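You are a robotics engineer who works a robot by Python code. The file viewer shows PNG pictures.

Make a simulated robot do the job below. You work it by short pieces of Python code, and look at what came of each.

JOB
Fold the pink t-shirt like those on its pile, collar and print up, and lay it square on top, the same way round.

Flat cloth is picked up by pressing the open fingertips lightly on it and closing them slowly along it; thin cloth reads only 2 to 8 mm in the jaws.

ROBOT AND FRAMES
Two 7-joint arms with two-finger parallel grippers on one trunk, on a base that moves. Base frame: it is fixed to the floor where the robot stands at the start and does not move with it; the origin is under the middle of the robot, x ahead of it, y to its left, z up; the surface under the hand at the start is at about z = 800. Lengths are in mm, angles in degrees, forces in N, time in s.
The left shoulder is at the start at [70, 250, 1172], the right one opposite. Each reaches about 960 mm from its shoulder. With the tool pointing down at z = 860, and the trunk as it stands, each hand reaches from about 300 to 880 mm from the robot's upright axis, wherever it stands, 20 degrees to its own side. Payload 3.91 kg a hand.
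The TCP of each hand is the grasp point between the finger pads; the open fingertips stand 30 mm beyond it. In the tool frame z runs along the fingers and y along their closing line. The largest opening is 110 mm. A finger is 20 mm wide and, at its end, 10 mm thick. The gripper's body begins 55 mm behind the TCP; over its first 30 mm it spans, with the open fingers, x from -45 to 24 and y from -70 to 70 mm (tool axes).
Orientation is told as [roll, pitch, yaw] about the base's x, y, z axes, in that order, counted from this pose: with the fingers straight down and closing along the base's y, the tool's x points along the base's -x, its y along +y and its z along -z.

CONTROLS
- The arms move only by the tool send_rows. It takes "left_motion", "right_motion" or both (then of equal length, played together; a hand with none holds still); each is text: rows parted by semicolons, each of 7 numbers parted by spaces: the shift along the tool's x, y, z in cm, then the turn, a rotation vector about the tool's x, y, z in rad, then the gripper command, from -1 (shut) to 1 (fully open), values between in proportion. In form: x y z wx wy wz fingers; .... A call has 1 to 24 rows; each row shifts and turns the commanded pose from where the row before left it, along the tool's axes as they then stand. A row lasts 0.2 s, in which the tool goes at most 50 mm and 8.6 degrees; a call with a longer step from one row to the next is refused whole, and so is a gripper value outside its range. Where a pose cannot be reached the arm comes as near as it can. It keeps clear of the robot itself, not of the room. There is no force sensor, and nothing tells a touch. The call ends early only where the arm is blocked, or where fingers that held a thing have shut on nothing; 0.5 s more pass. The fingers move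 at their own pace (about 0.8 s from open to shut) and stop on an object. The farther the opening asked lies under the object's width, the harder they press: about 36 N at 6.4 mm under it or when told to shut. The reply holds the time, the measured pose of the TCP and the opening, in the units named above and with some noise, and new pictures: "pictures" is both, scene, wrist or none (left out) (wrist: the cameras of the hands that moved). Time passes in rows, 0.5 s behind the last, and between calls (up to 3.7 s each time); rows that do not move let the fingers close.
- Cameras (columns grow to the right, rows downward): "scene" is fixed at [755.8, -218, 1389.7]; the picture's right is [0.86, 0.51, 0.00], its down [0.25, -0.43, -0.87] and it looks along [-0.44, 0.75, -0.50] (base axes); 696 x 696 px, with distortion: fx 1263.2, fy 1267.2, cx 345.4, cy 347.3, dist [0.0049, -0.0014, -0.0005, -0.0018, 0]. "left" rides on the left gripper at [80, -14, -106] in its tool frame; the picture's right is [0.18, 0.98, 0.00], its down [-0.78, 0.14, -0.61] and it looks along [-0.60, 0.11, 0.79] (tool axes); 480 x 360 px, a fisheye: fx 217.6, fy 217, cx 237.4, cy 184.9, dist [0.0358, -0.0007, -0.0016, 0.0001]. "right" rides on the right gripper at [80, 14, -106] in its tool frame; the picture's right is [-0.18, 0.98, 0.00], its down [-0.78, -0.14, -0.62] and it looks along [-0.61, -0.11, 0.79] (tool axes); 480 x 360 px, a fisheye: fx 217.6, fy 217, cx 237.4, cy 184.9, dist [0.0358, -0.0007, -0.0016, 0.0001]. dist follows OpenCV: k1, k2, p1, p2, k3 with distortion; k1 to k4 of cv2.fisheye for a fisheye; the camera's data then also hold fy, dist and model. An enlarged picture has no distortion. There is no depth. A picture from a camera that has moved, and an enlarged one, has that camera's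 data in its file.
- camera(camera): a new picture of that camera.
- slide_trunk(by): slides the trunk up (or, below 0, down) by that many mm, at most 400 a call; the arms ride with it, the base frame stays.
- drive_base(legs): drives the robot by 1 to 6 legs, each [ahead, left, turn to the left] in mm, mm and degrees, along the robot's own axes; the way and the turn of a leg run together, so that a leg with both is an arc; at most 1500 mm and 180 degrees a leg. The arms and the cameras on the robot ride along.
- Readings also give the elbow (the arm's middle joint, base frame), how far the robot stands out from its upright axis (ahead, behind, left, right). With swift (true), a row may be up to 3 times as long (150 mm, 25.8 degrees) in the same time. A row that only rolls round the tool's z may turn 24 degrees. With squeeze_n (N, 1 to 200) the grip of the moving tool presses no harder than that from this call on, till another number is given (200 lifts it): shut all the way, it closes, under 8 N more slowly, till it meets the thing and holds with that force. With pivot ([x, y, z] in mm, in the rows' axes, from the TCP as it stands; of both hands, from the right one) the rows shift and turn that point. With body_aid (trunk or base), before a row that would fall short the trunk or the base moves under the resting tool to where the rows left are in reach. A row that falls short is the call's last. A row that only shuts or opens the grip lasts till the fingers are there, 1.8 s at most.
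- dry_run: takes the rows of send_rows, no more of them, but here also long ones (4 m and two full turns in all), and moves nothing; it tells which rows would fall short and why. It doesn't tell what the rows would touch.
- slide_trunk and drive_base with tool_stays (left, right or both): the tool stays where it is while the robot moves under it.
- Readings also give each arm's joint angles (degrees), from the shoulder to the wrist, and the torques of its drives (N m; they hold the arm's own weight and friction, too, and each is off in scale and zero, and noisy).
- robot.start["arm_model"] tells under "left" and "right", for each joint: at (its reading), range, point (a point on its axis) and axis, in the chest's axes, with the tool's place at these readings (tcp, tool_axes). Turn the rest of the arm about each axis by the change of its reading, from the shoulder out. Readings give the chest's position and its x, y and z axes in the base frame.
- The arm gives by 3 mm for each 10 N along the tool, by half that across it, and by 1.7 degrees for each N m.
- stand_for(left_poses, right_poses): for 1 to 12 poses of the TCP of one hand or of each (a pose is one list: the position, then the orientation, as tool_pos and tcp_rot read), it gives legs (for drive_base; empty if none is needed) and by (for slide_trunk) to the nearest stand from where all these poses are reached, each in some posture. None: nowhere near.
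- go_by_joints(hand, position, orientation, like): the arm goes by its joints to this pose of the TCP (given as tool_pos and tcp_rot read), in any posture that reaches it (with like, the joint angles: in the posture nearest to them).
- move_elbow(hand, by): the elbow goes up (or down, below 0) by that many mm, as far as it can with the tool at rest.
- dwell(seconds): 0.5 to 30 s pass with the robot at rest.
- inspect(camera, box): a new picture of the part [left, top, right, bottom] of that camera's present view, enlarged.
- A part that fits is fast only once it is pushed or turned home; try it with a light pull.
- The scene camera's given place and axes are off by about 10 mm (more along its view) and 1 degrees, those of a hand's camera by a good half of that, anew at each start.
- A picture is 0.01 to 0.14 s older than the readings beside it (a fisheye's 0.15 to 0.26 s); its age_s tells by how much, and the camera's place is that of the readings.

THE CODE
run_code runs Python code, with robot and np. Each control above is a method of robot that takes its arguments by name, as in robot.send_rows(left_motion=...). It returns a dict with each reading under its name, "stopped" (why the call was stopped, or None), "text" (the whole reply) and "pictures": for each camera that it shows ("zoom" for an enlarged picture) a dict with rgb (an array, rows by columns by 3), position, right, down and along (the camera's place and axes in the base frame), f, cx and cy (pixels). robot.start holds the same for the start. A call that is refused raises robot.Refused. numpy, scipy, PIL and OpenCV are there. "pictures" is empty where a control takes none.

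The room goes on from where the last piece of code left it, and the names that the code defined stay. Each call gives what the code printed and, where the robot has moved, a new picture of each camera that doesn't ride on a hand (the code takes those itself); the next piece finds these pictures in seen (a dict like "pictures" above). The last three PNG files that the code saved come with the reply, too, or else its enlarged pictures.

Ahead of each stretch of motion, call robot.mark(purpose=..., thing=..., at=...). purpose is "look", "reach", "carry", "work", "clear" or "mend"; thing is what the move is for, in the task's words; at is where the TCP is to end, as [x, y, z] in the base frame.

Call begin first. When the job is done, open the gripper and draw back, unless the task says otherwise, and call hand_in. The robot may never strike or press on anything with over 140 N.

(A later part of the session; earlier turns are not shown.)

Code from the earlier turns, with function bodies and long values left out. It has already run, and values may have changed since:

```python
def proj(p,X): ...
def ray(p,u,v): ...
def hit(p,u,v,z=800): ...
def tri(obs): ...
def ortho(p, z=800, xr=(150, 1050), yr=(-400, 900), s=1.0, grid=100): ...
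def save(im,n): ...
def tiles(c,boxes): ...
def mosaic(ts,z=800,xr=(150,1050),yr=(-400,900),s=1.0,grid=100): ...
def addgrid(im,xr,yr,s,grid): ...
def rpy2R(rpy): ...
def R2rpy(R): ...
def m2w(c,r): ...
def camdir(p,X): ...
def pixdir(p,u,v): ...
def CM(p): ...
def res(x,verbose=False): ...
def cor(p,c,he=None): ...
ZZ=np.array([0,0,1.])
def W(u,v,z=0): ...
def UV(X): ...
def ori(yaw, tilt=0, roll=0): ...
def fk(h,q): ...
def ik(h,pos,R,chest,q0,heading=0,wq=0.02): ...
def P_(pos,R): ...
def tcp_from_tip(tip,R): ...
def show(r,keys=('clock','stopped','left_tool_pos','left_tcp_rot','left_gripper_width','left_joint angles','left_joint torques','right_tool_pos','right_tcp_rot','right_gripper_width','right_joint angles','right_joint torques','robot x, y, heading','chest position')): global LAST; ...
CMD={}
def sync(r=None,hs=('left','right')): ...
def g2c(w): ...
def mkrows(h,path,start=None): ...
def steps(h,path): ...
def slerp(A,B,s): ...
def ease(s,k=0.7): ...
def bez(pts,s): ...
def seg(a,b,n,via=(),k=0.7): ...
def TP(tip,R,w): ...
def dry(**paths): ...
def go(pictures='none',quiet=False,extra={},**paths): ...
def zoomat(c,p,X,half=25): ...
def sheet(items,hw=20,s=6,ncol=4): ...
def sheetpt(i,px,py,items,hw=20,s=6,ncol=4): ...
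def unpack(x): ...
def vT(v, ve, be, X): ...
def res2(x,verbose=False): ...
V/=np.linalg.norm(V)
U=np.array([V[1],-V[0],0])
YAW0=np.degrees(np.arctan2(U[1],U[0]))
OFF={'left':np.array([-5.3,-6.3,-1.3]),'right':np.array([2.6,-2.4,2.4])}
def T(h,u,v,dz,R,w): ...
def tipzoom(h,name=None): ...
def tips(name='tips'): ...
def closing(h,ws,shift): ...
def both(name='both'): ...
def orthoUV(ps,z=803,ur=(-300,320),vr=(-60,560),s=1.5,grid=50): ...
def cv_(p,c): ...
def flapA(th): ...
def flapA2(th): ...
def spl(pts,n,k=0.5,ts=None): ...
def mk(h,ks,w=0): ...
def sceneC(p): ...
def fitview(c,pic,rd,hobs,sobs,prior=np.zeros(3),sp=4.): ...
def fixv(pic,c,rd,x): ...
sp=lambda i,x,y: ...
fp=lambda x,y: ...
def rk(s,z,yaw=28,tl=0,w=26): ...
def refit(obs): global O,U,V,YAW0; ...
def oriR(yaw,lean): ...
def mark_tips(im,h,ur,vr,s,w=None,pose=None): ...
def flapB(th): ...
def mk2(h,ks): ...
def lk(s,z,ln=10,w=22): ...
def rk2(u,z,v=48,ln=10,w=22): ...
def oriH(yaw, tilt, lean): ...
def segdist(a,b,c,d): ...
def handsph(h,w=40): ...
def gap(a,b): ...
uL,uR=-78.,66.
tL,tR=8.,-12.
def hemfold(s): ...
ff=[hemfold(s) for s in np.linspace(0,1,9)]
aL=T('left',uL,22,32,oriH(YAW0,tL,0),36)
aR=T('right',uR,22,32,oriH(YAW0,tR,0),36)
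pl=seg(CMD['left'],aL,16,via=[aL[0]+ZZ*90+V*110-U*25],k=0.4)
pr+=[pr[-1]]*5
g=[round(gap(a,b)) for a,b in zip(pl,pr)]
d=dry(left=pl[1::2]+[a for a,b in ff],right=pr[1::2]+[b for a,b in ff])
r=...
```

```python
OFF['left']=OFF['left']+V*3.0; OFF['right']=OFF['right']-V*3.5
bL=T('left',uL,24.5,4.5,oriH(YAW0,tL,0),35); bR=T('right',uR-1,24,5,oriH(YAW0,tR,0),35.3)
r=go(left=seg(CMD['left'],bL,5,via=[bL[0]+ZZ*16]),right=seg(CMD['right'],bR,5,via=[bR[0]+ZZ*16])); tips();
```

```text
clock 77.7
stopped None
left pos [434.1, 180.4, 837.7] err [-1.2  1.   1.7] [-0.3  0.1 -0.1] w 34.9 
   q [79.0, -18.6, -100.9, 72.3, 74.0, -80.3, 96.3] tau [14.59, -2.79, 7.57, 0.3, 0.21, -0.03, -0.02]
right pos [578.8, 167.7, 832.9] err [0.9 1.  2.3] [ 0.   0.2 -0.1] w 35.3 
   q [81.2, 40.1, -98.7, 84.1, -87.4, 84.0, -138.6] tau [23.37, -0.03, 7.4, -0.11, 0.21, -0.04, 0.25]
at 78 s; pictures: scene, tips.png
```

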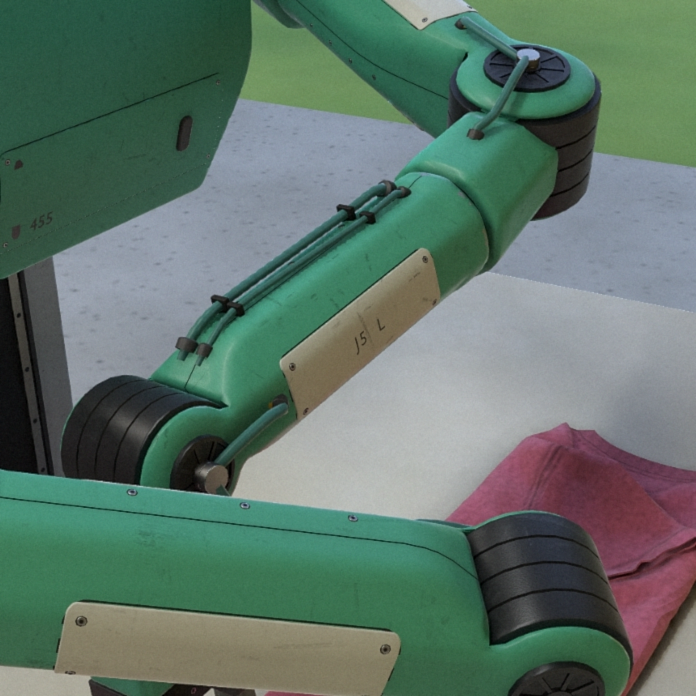

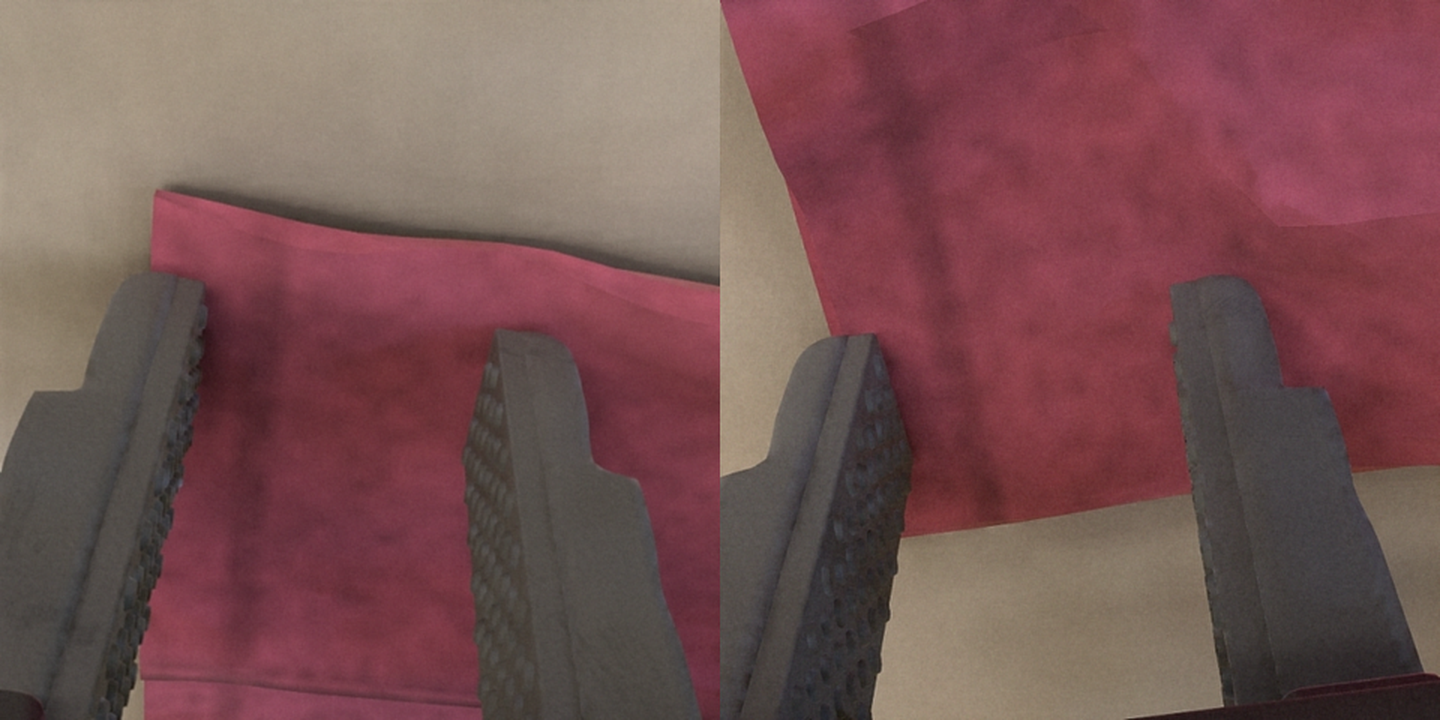

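```python
ws=[35,35,31,27,23,19,15,10,0,0]
pl=[(CMD['left'][0]-ZZ*2.7+V*min(12.5,(35-w)/2),CMD['left'][1],w) for w in ws]
pr=[(CMD['right'][0]-ZZ*2.2+V*min(12.5,(35-w)/2),CMD['right'][1],w) for w in ws]
robot.mark(purpose='work',thing='pinch the hem corners of the pink t-shirt',at=[float(v) for v in pl[-1][0]])
r=go(left=pl,right=pr); tips(); P18=both()
```

```text
clock 80.7
stopped None
left pos [435.1, 191.9, 836.5] err [-1.2  0.   3.2] [-0.3 -0.1 -0. ] w 3.2 
   q [79.0, -16.8, -101.0, 74.8, 73.3, -80.4, 97.2] tau [13.32, -1.92, 5.78, 0.66, 0.35, -0.28, 0.03]
right pos [580.4, 179.9, 832.2] err [1.5 0.7 3.8] [-0.2 -0.1 -0.1] w 3.6 
   q [81.0, 38.9, -98.6, 84.2, -87.7, 83.9, -137.3] tau [20.09, 0.27, 5.79, 0.29, 0.42, -0.28, 0.16]
at 81 s; pictures: scene, tips.png, both.png
```

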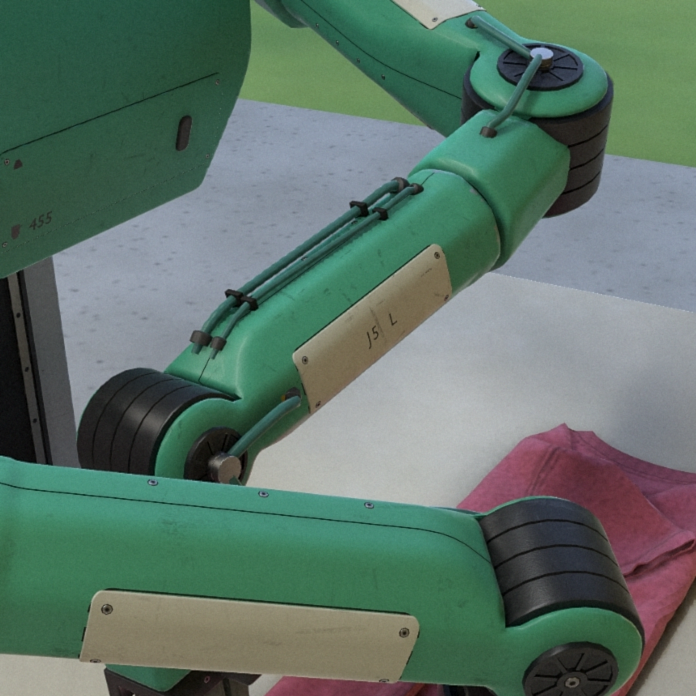

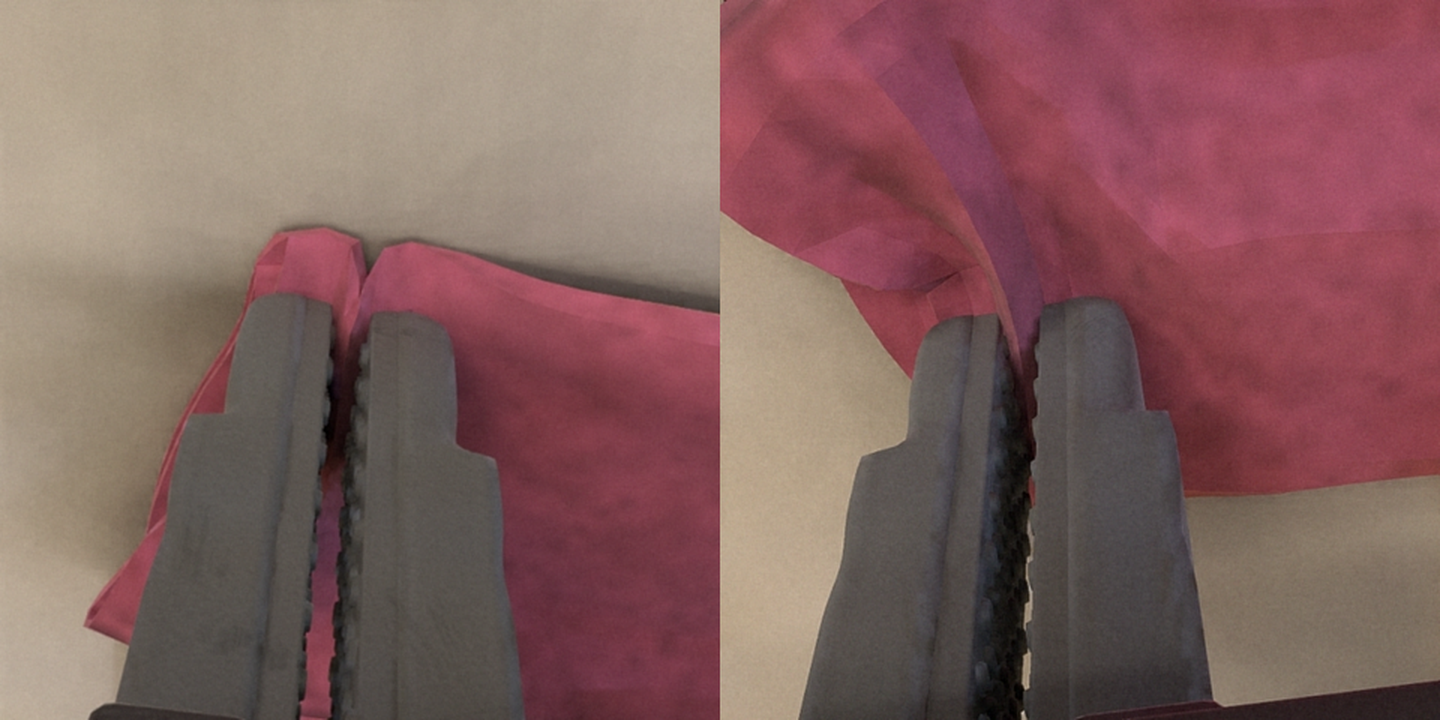

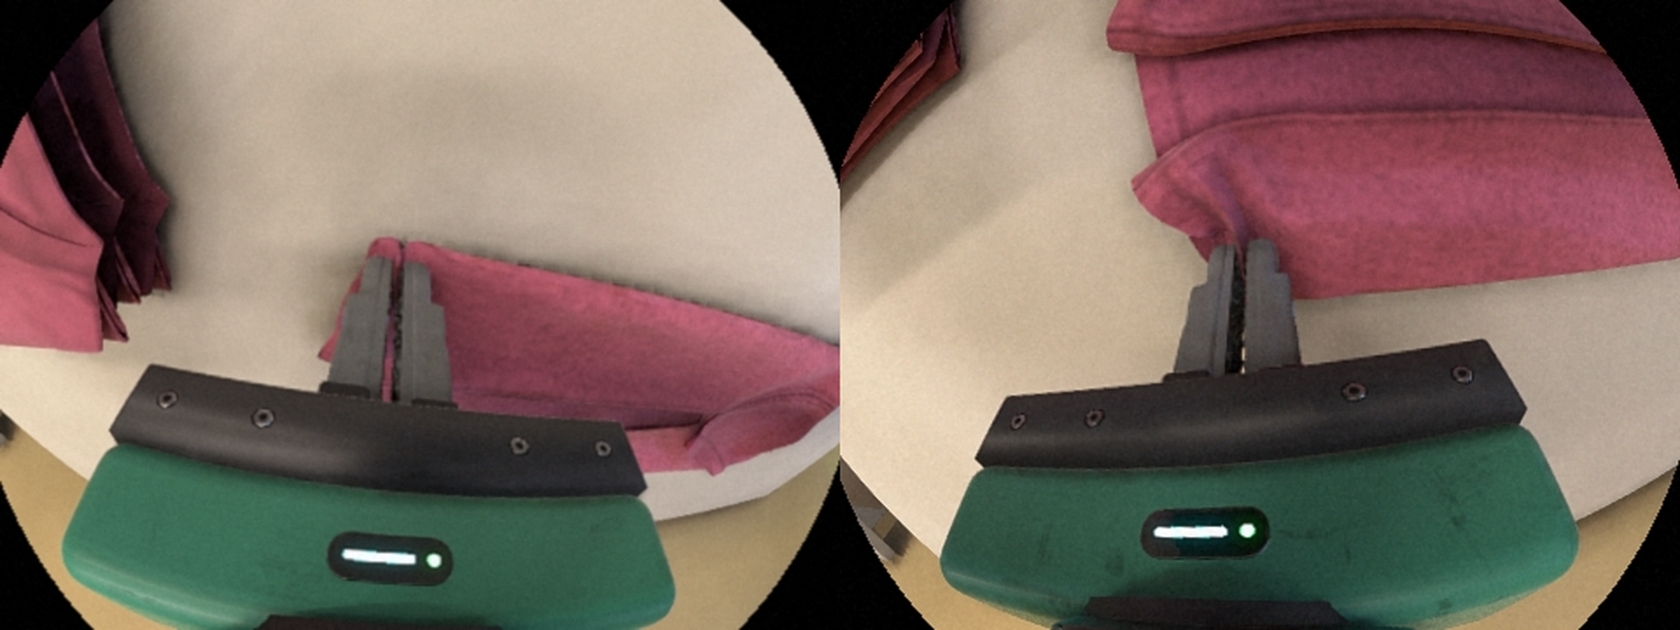

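```python
ss=[0.012,0.035,0.07,0.11,0.155,0.2,0.245,0.285,0.31]
pp=[hemfold(s) for s in ss]
robot.mark(purpose='work',thing='fold the hem of the pink t-shirt up to the collar',at=[float(v) for v in hemfold(1)[0][0]])
r=go(left=[a for a,b in pp],right=[b for a,b in pp]); tips(); P19=both(); print(UV(pp[-1][0][0]+OFF['left']))
```

```text
clock 83.2
stopped None
left pos [443.5, 305.3, 970.2] err [-0.8  0.8  0.5] [-0.1  0.  -0.1] w 3.2 
   q [90.3, 0.3, -91.9, 99.8, 81.2, -89.6, 102.1] tau [16.24, -0.43, 9.62, -0.91, 0.03, 0.02, 0.06]
right pos [589.0, 292.7, 963.7] err [ 0.9  0.5 -0.3] [ 0.3 -0.  -0.2] w 3.2 
   q [90.0, 29.6, -92.6, 87.4, -80.4, 93.9, -124.5] tau [26.59, 0.04, 10.13, -0.28, 0.24, -0.04, 0.08]
[-83.43 149.92 967.74]
at 83 s; pictures: scene, tips.png, both.png
```

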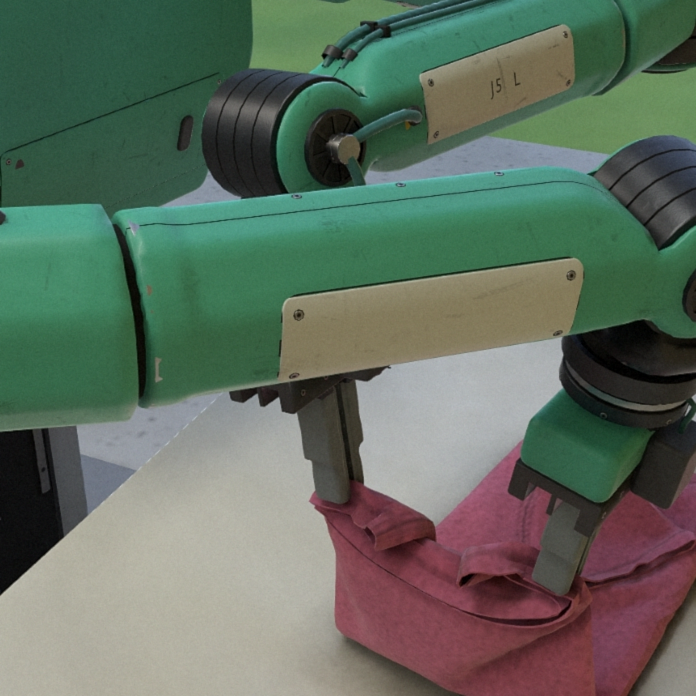

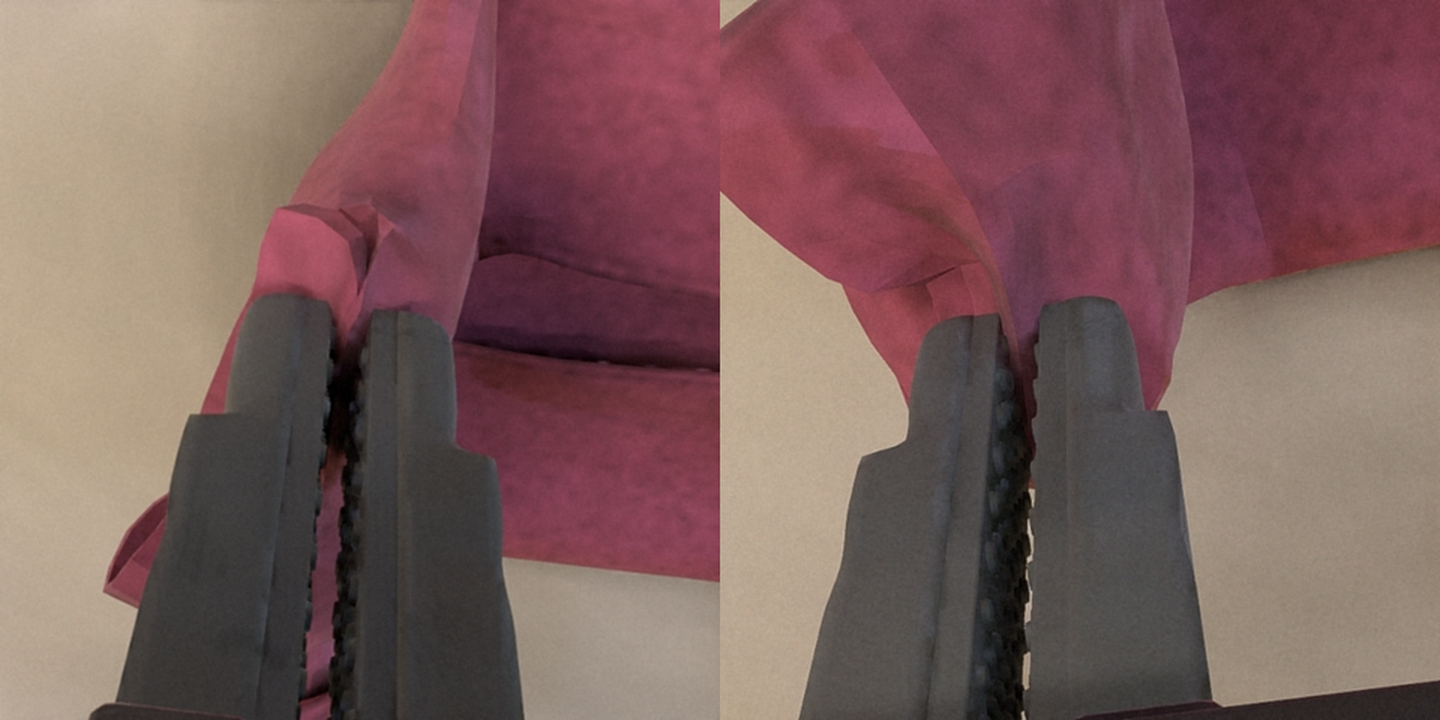

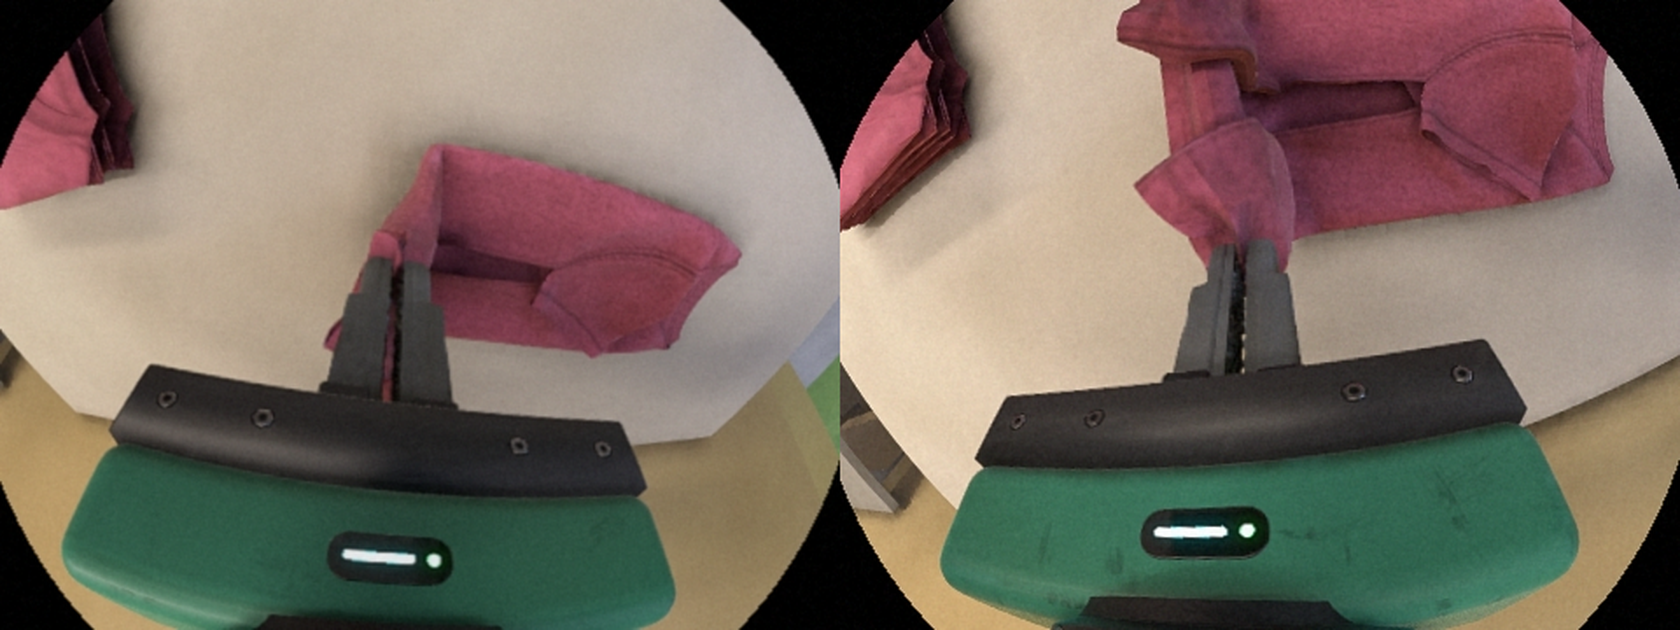

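```python
sc=sceneC(seen['scene']); print([UV(hit(sc,*q,808)).round(0) for q in ((338,632),(460,693))])
ss=[0.335,0.375,0.42,0.465,0.51,0.555,0.6,0.645,0.69,0.735,0.775,0.805,0.82]
pp=[hemfold(s) for s in ss]; print([UV(b[0]+OFF['left']).round(0) for b,a in pp[::3]])
r=go(left=[a for a,b in pp],right=[b for a,b in pp]); P20=both()
save(np.hstack([orthoUV([p],z=810,ur=(-160,160),vr=(150,560),s=1.8,grid=20) for p in (cv_(P20['left'],'left'),sceneC(robot.camera(camera='scene')['pictures']['scene']))]),'o')
```

```text
[array([-97., 164., 808.]), array([ -1., 162., 808.])]
[array([-84., 160., 976.]), array([ -84.,  225., 1020.]), array([ -85.,  304., 1002.]), array([-85., 362., 960.]), array([-85., 393., 932.])]
clock 87.0
stopped None
left pos [462.6, 548.8, 934.4] err [0.2 1.4 0. ] [-0.  -0.1 -0.1] w 3.2 
   q [82.0, 43.6, -90.7, 129.9, 71.9, -76.9, 88.9] tau [13.19, 0.0, 7.9, 0.98, 0.05, 0.13, 0.07]
right pos [606.5, 535.8, 927.9] err [ 0.3  0.7 -0.9] [0.2 0.  0.2] w 3.2 
   q [88.9, -7.3, -98.2, 60.0, -82.2, 97.7, -116.6] tau [28.43, -0.88, 7.53, -1.43, 0.25, 0.51, 0.16]
at 87 s; pictures: scene, both.png, o.png
```

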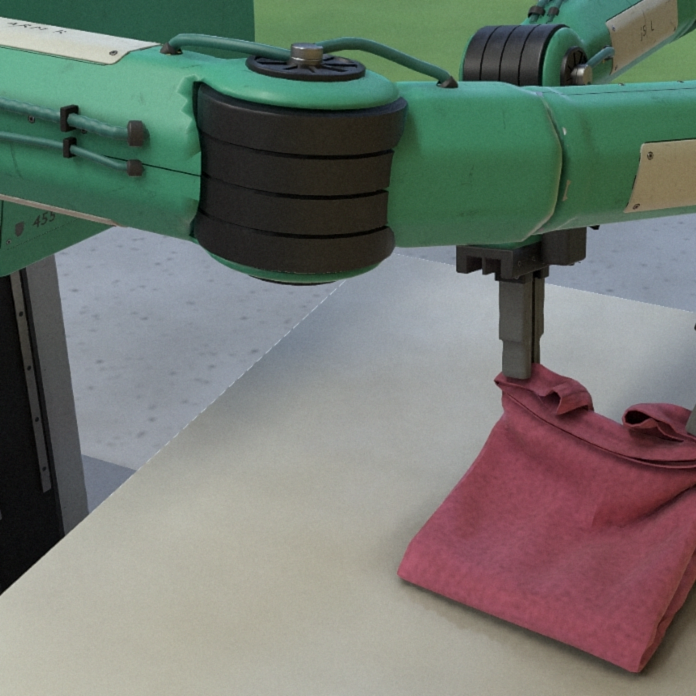

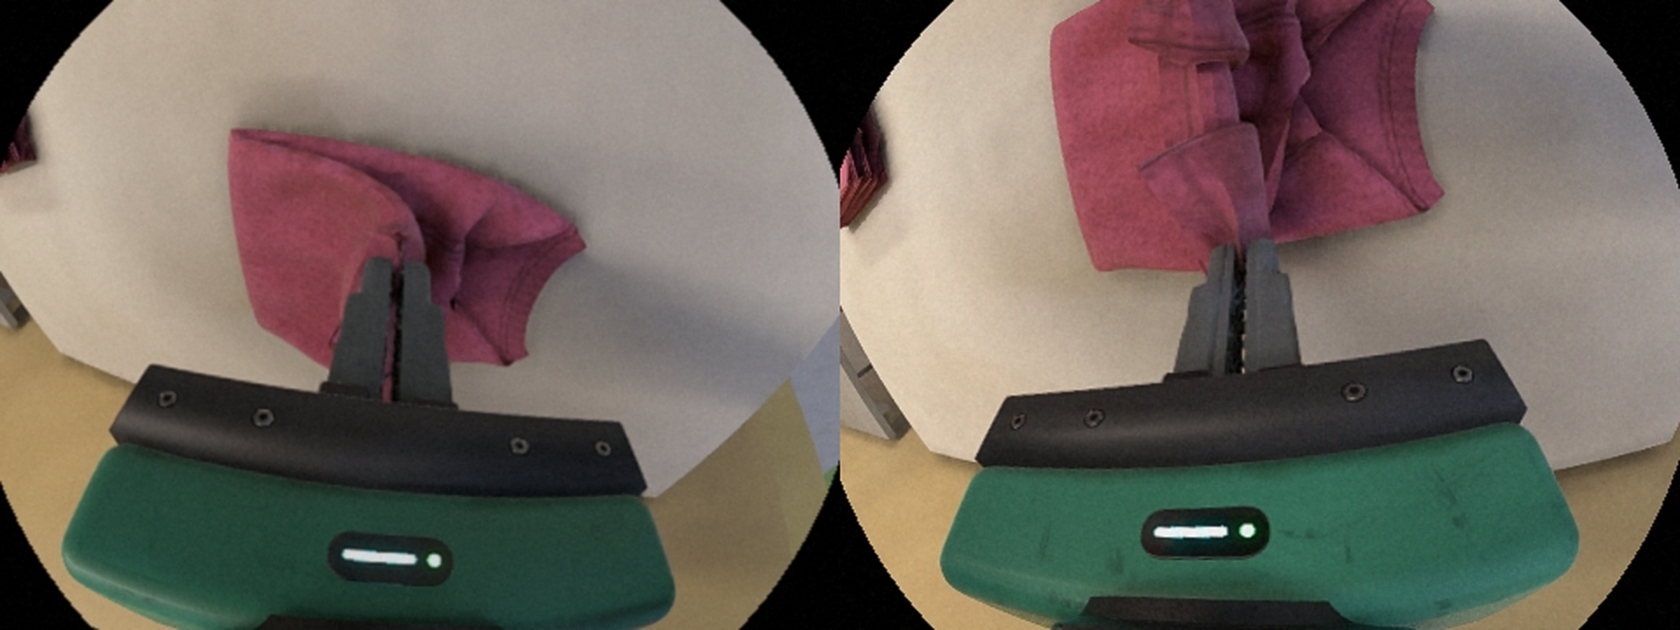

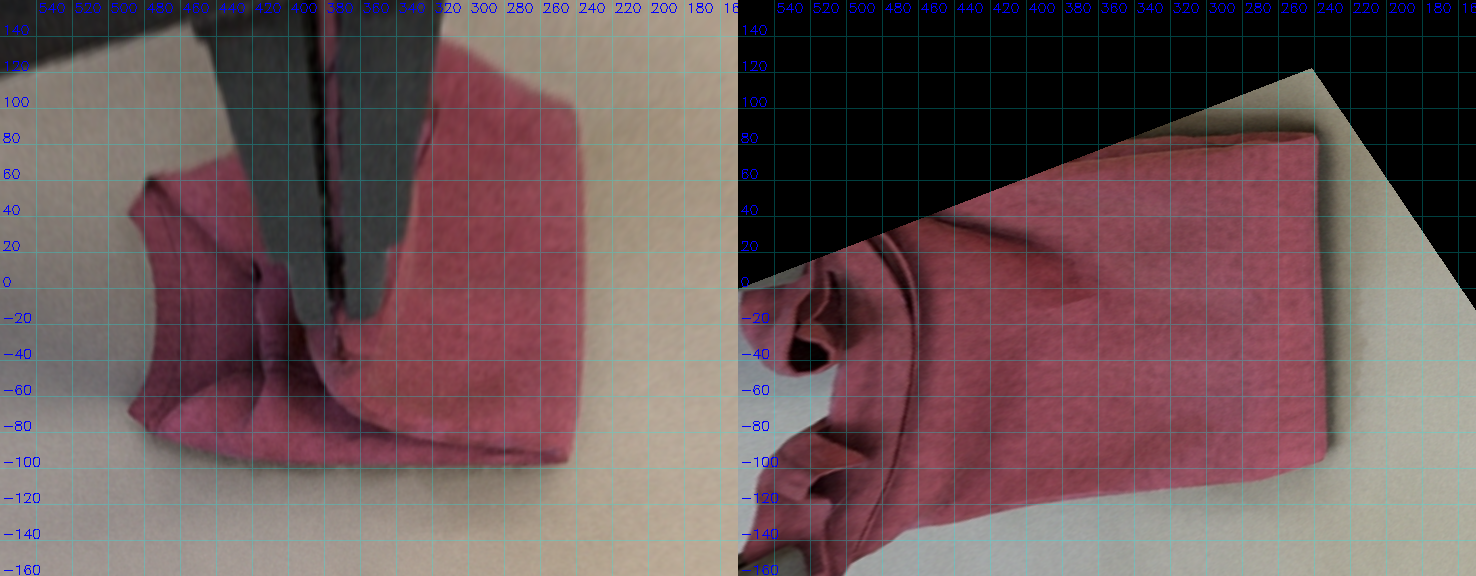

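```python
ss=[0.84,0.875,0.91,0.945,0.975,0.995]
pp=[hemfold(s) for s in ss]
r=go(left=[a for a,b in pp],right=[b for a,b in pp]); P21=both()
s_=robot.camera(camera='scene')['pictures']['scene']
save(np.hstack([orthoUV([p],z=810,ur=(-160,160),vr=(150,560),s=1.8,grid=20) for p in (cv_(P21['left'],'left'),sceneC(s_))]),'o')
save(tiles('scene',[[480,380,696,596]])[0]['rgb'],'z1')
```

```text
clock 88.7
stopped None
left pos [466.5, 610.4, 859.1] err [-0.4  1.3  0.1] [-0.1 -0.2 -0. ] w 3.2 
   q [73.5, 55.3, -95.2, 129.7, 63.2, -64.3, 79.5] tau [11.22, 1.47, 7.51, 3.7, 0.06, 0.2, 0.08]
right pos [610.6, 597.7, 852.4] err [ 0.   0.9 -1. ] [-0.1 -0.3 -0.2] w 3.2 
   q [81.7, -21.9, -103.6, 39.0, -86.1, 96.4, -122.3] tau [26.94, -2.04, 5.51, -0.84, 0.12, 0.24, 0.16]
at 89 s; pictures: scene, both.png, o.png, z1.png
```

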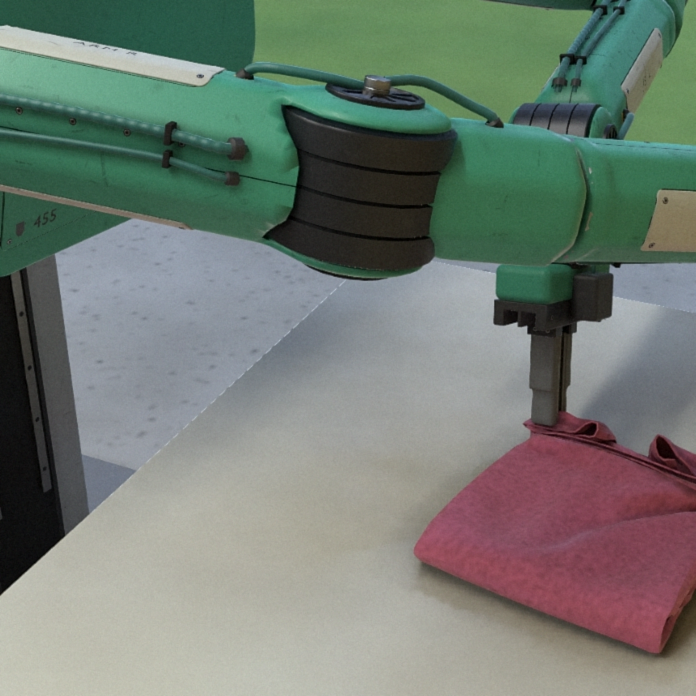

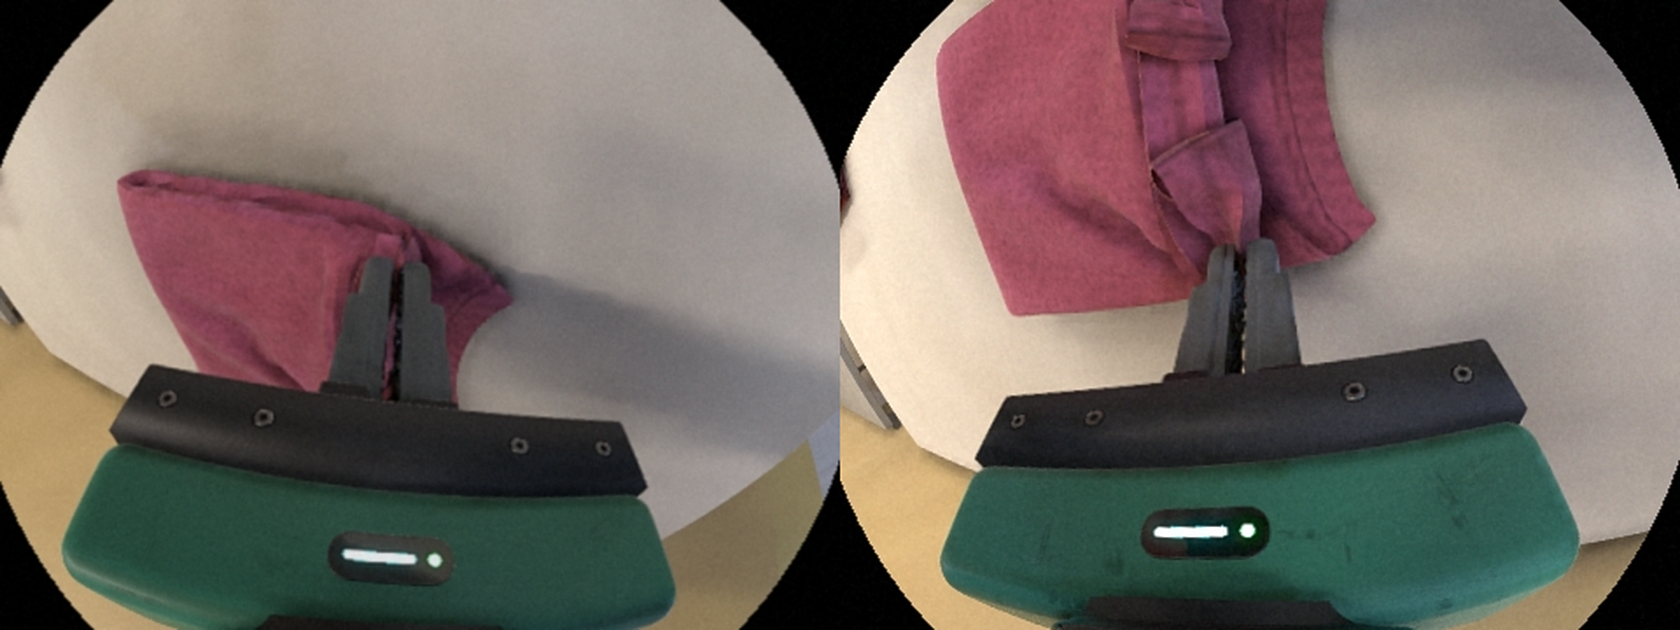

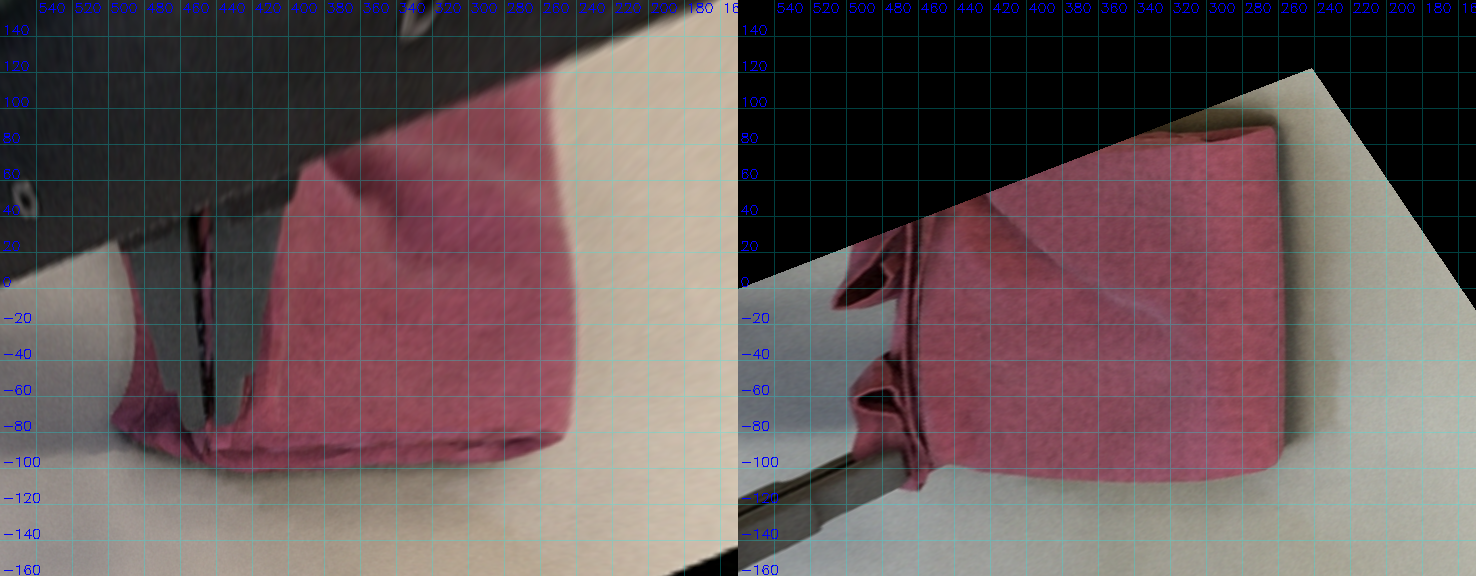

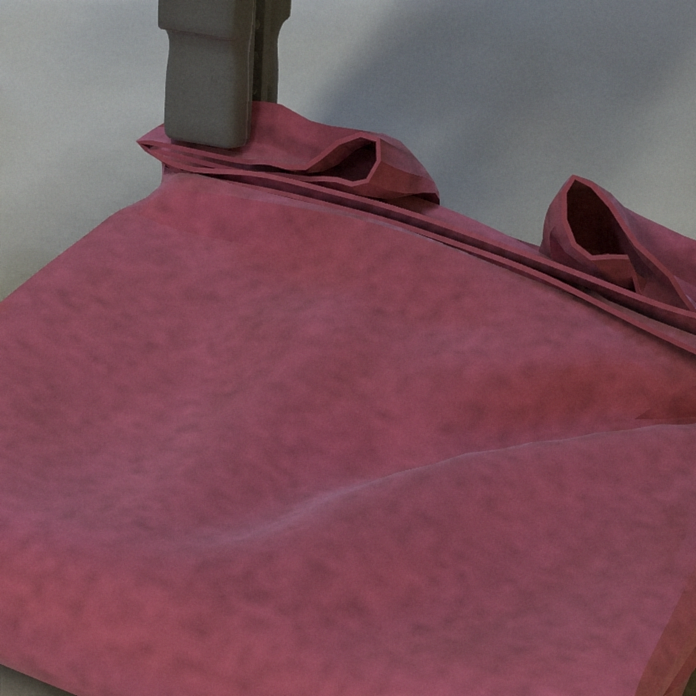

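```python
zs=sceneC(tiles('scene',[[480,380,696,596]])[0]); pr_=cv_(P21['right'],'right'); pl_=cv_(P21['left'],'left')
for n,ob in dict(nflap=[(zs,383,140),(pr_,(1127-840)/1.75,38/1.75)],fflap=[(zs,573,178),(pr_,(1150-840)/1.75,170/1.75)],ncorner=[(zs,140,143),(pl_,378/1.75,236/1.75)]).items():
    X,e_=tri(ob); print(n,UV(X).round(0),np.round(e_,1))
for q in ((140,143),(300,190),(500,250),(690,335)): print(q,[UV(hit(zs,*q,z)).round(0) for z in (822,830,838)])
a=mark_tips(orthoUV([pr_],z=828,ur=(-120,120),vr=(340,540),s=3,grid=20),'right',(-120,120),(340,540),3)
b=mark_tips(orthoUV([pl_],z=826,ur=(-120,120),vr=(340,540),s=3,grid=20),'left',(-120,120),(340,540),3)
save(np.hstack([a,b]),'o'); tips();
```

```text
nflap [-30. 428. 855.] [2.7 2.7]
fflap [ 16. 432. 860.] [2.  2.1]
ncorner [-100.  438.  826.] [1.4 1.4]
(140, 143) [array([-103.,  442.,  822.]), array([-98., 431., 830.]), array([-92., 419., 838.])]
(300, 190) [array([-60., 445., 822.]), array([-55., 434., 830.]), array([-50., 422., 838.])]
(500, 250) [array([ -7., 448., 822.]), array([ -3., 437., 830.]), array([  1., 425., 838.])]
(690, 335) [array([ 45., 440., 822.]), array([ 48., 429., 830.]), array([ 51., 417., 838.])]
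at 89 s; pictures: o.png, tips.png
```

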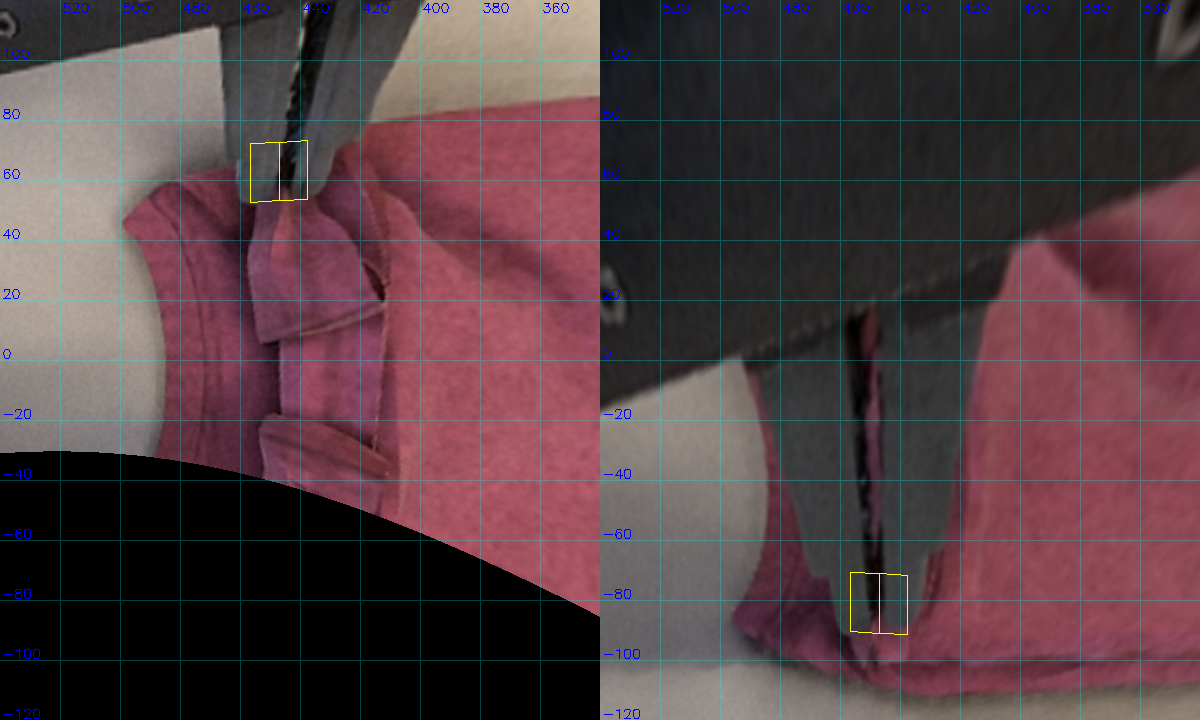

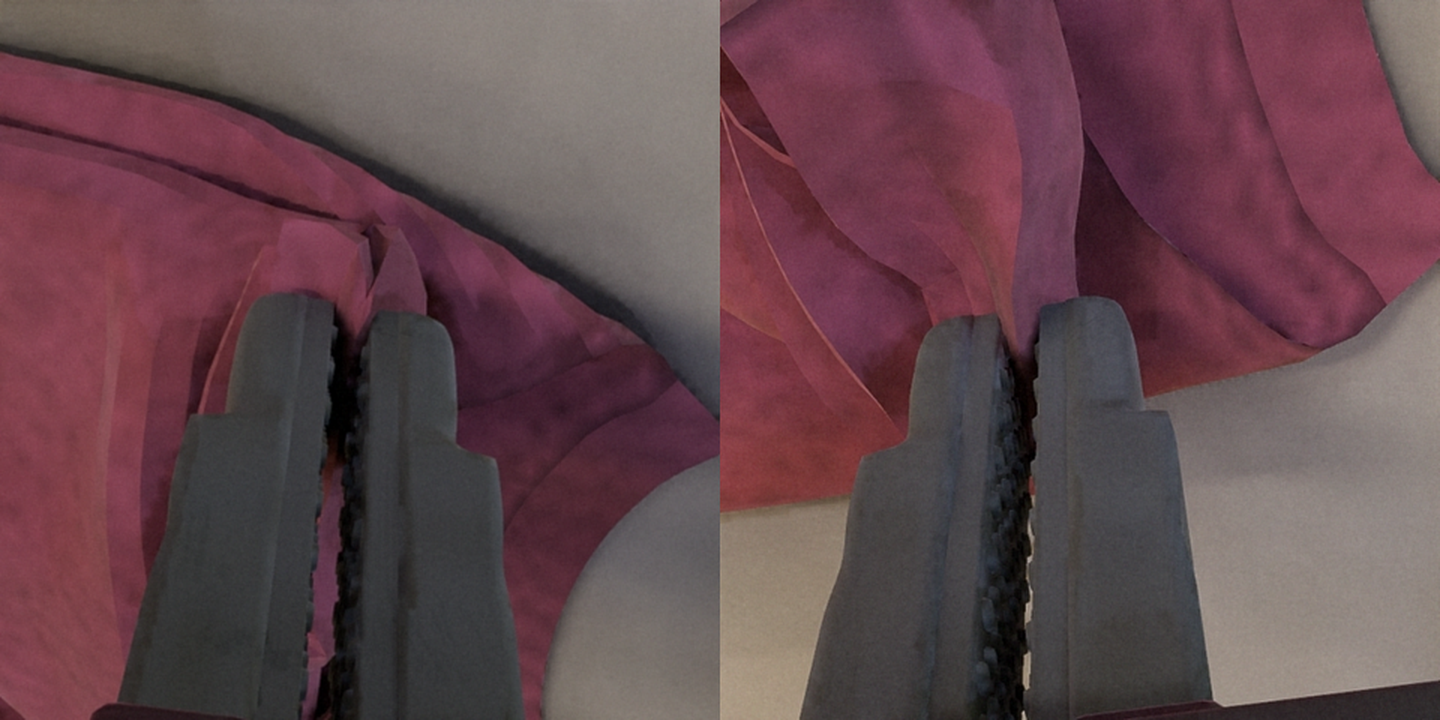

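```python
def mk3(h,ks): return [T(h,k[0],k[1],k[2],oriH(YAW0,k[3],k[4]),k[5]) for k in ks]
Lk=[(-81,448,27,10,-14,22),(-81,450,29,10,-11,22),(-81,450,38,10,-7,22),(-80,444,50,10,-2,22),(-78,432,56,11,3,22),(-76,422,54,11,6,22)]
Rk=[(63,447,27,-11,-14,22),(63,449,29,-11,-11,22),(63,449,38,-11,-7,22),(62,443,50,-12,-2,22),(60,430,56,-13,3,22),(58,416,54,-14,6,22)]
pl=mk3('left',Lk); pr=mk3('right',Rk); print([round(gap(a,b)) for a,b in zip(pl,pr)])
d=dry(left=pl,right=pr)
if 'every row' in d['text']:
    robot.mark(purpose='clear',thing='hem of the pink t-shirt',at=[float(v) for v in pl[-1][0]])
    r=go(left=pl,right=pr); P22=both(); zs=tiles('scene',[[480,380,696,596]])[0]; save(zs['rgb'],'z1')
    a=mark_tips(orthoUV([cv_(P22['right'],'right')],z=828,ur=(-120,120),vr=(340,540),s=3,grid=20),'right',(-120,120),(340,540),3)
    b=mark_tips(orthoUV([cv_(P22['left'],'left')],z=826,ur=(-120,120),vr=(340,540),s=3,grid=20),'left',(-120,120),(340,540),3)
    save(np.hstack([a,b]),'o')
```

```text
[31, 31, 32, 34, 35, 34]
DRY {'left': (np.float64(15.8), np.float64(5.1)), 'right': (np.float64(16.7), np.float64(5.1))} every row is in reach
clock 90.4
stopped None
left pos [468.2, 573.6, 884.8] err [ 0.1  1.2 -0.3] [0.  0.1 0.2] w 22.3 
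   q [81.1, 37.4, -97.8, 126.3, 65.6, -90.4, 94.0] tau [13.88, 0.29, 7.57, 2.47, 0.03, -0.07, 0.02]
right pos [604.0, 555.5, 878.5] err [ 0.2  0.7 -0.7] [-0.  -0.1 -0.2] w 22.3 
   q [81.4, -2.1, -93.6, 63.3, -81.3, 84.0, -117.2] tau [28.08, -2.3, 8.13, 0.81, 0.4, 0.13, 0.13]
at 91 s; pictures: scene, both.png, z1.png, o.png
```

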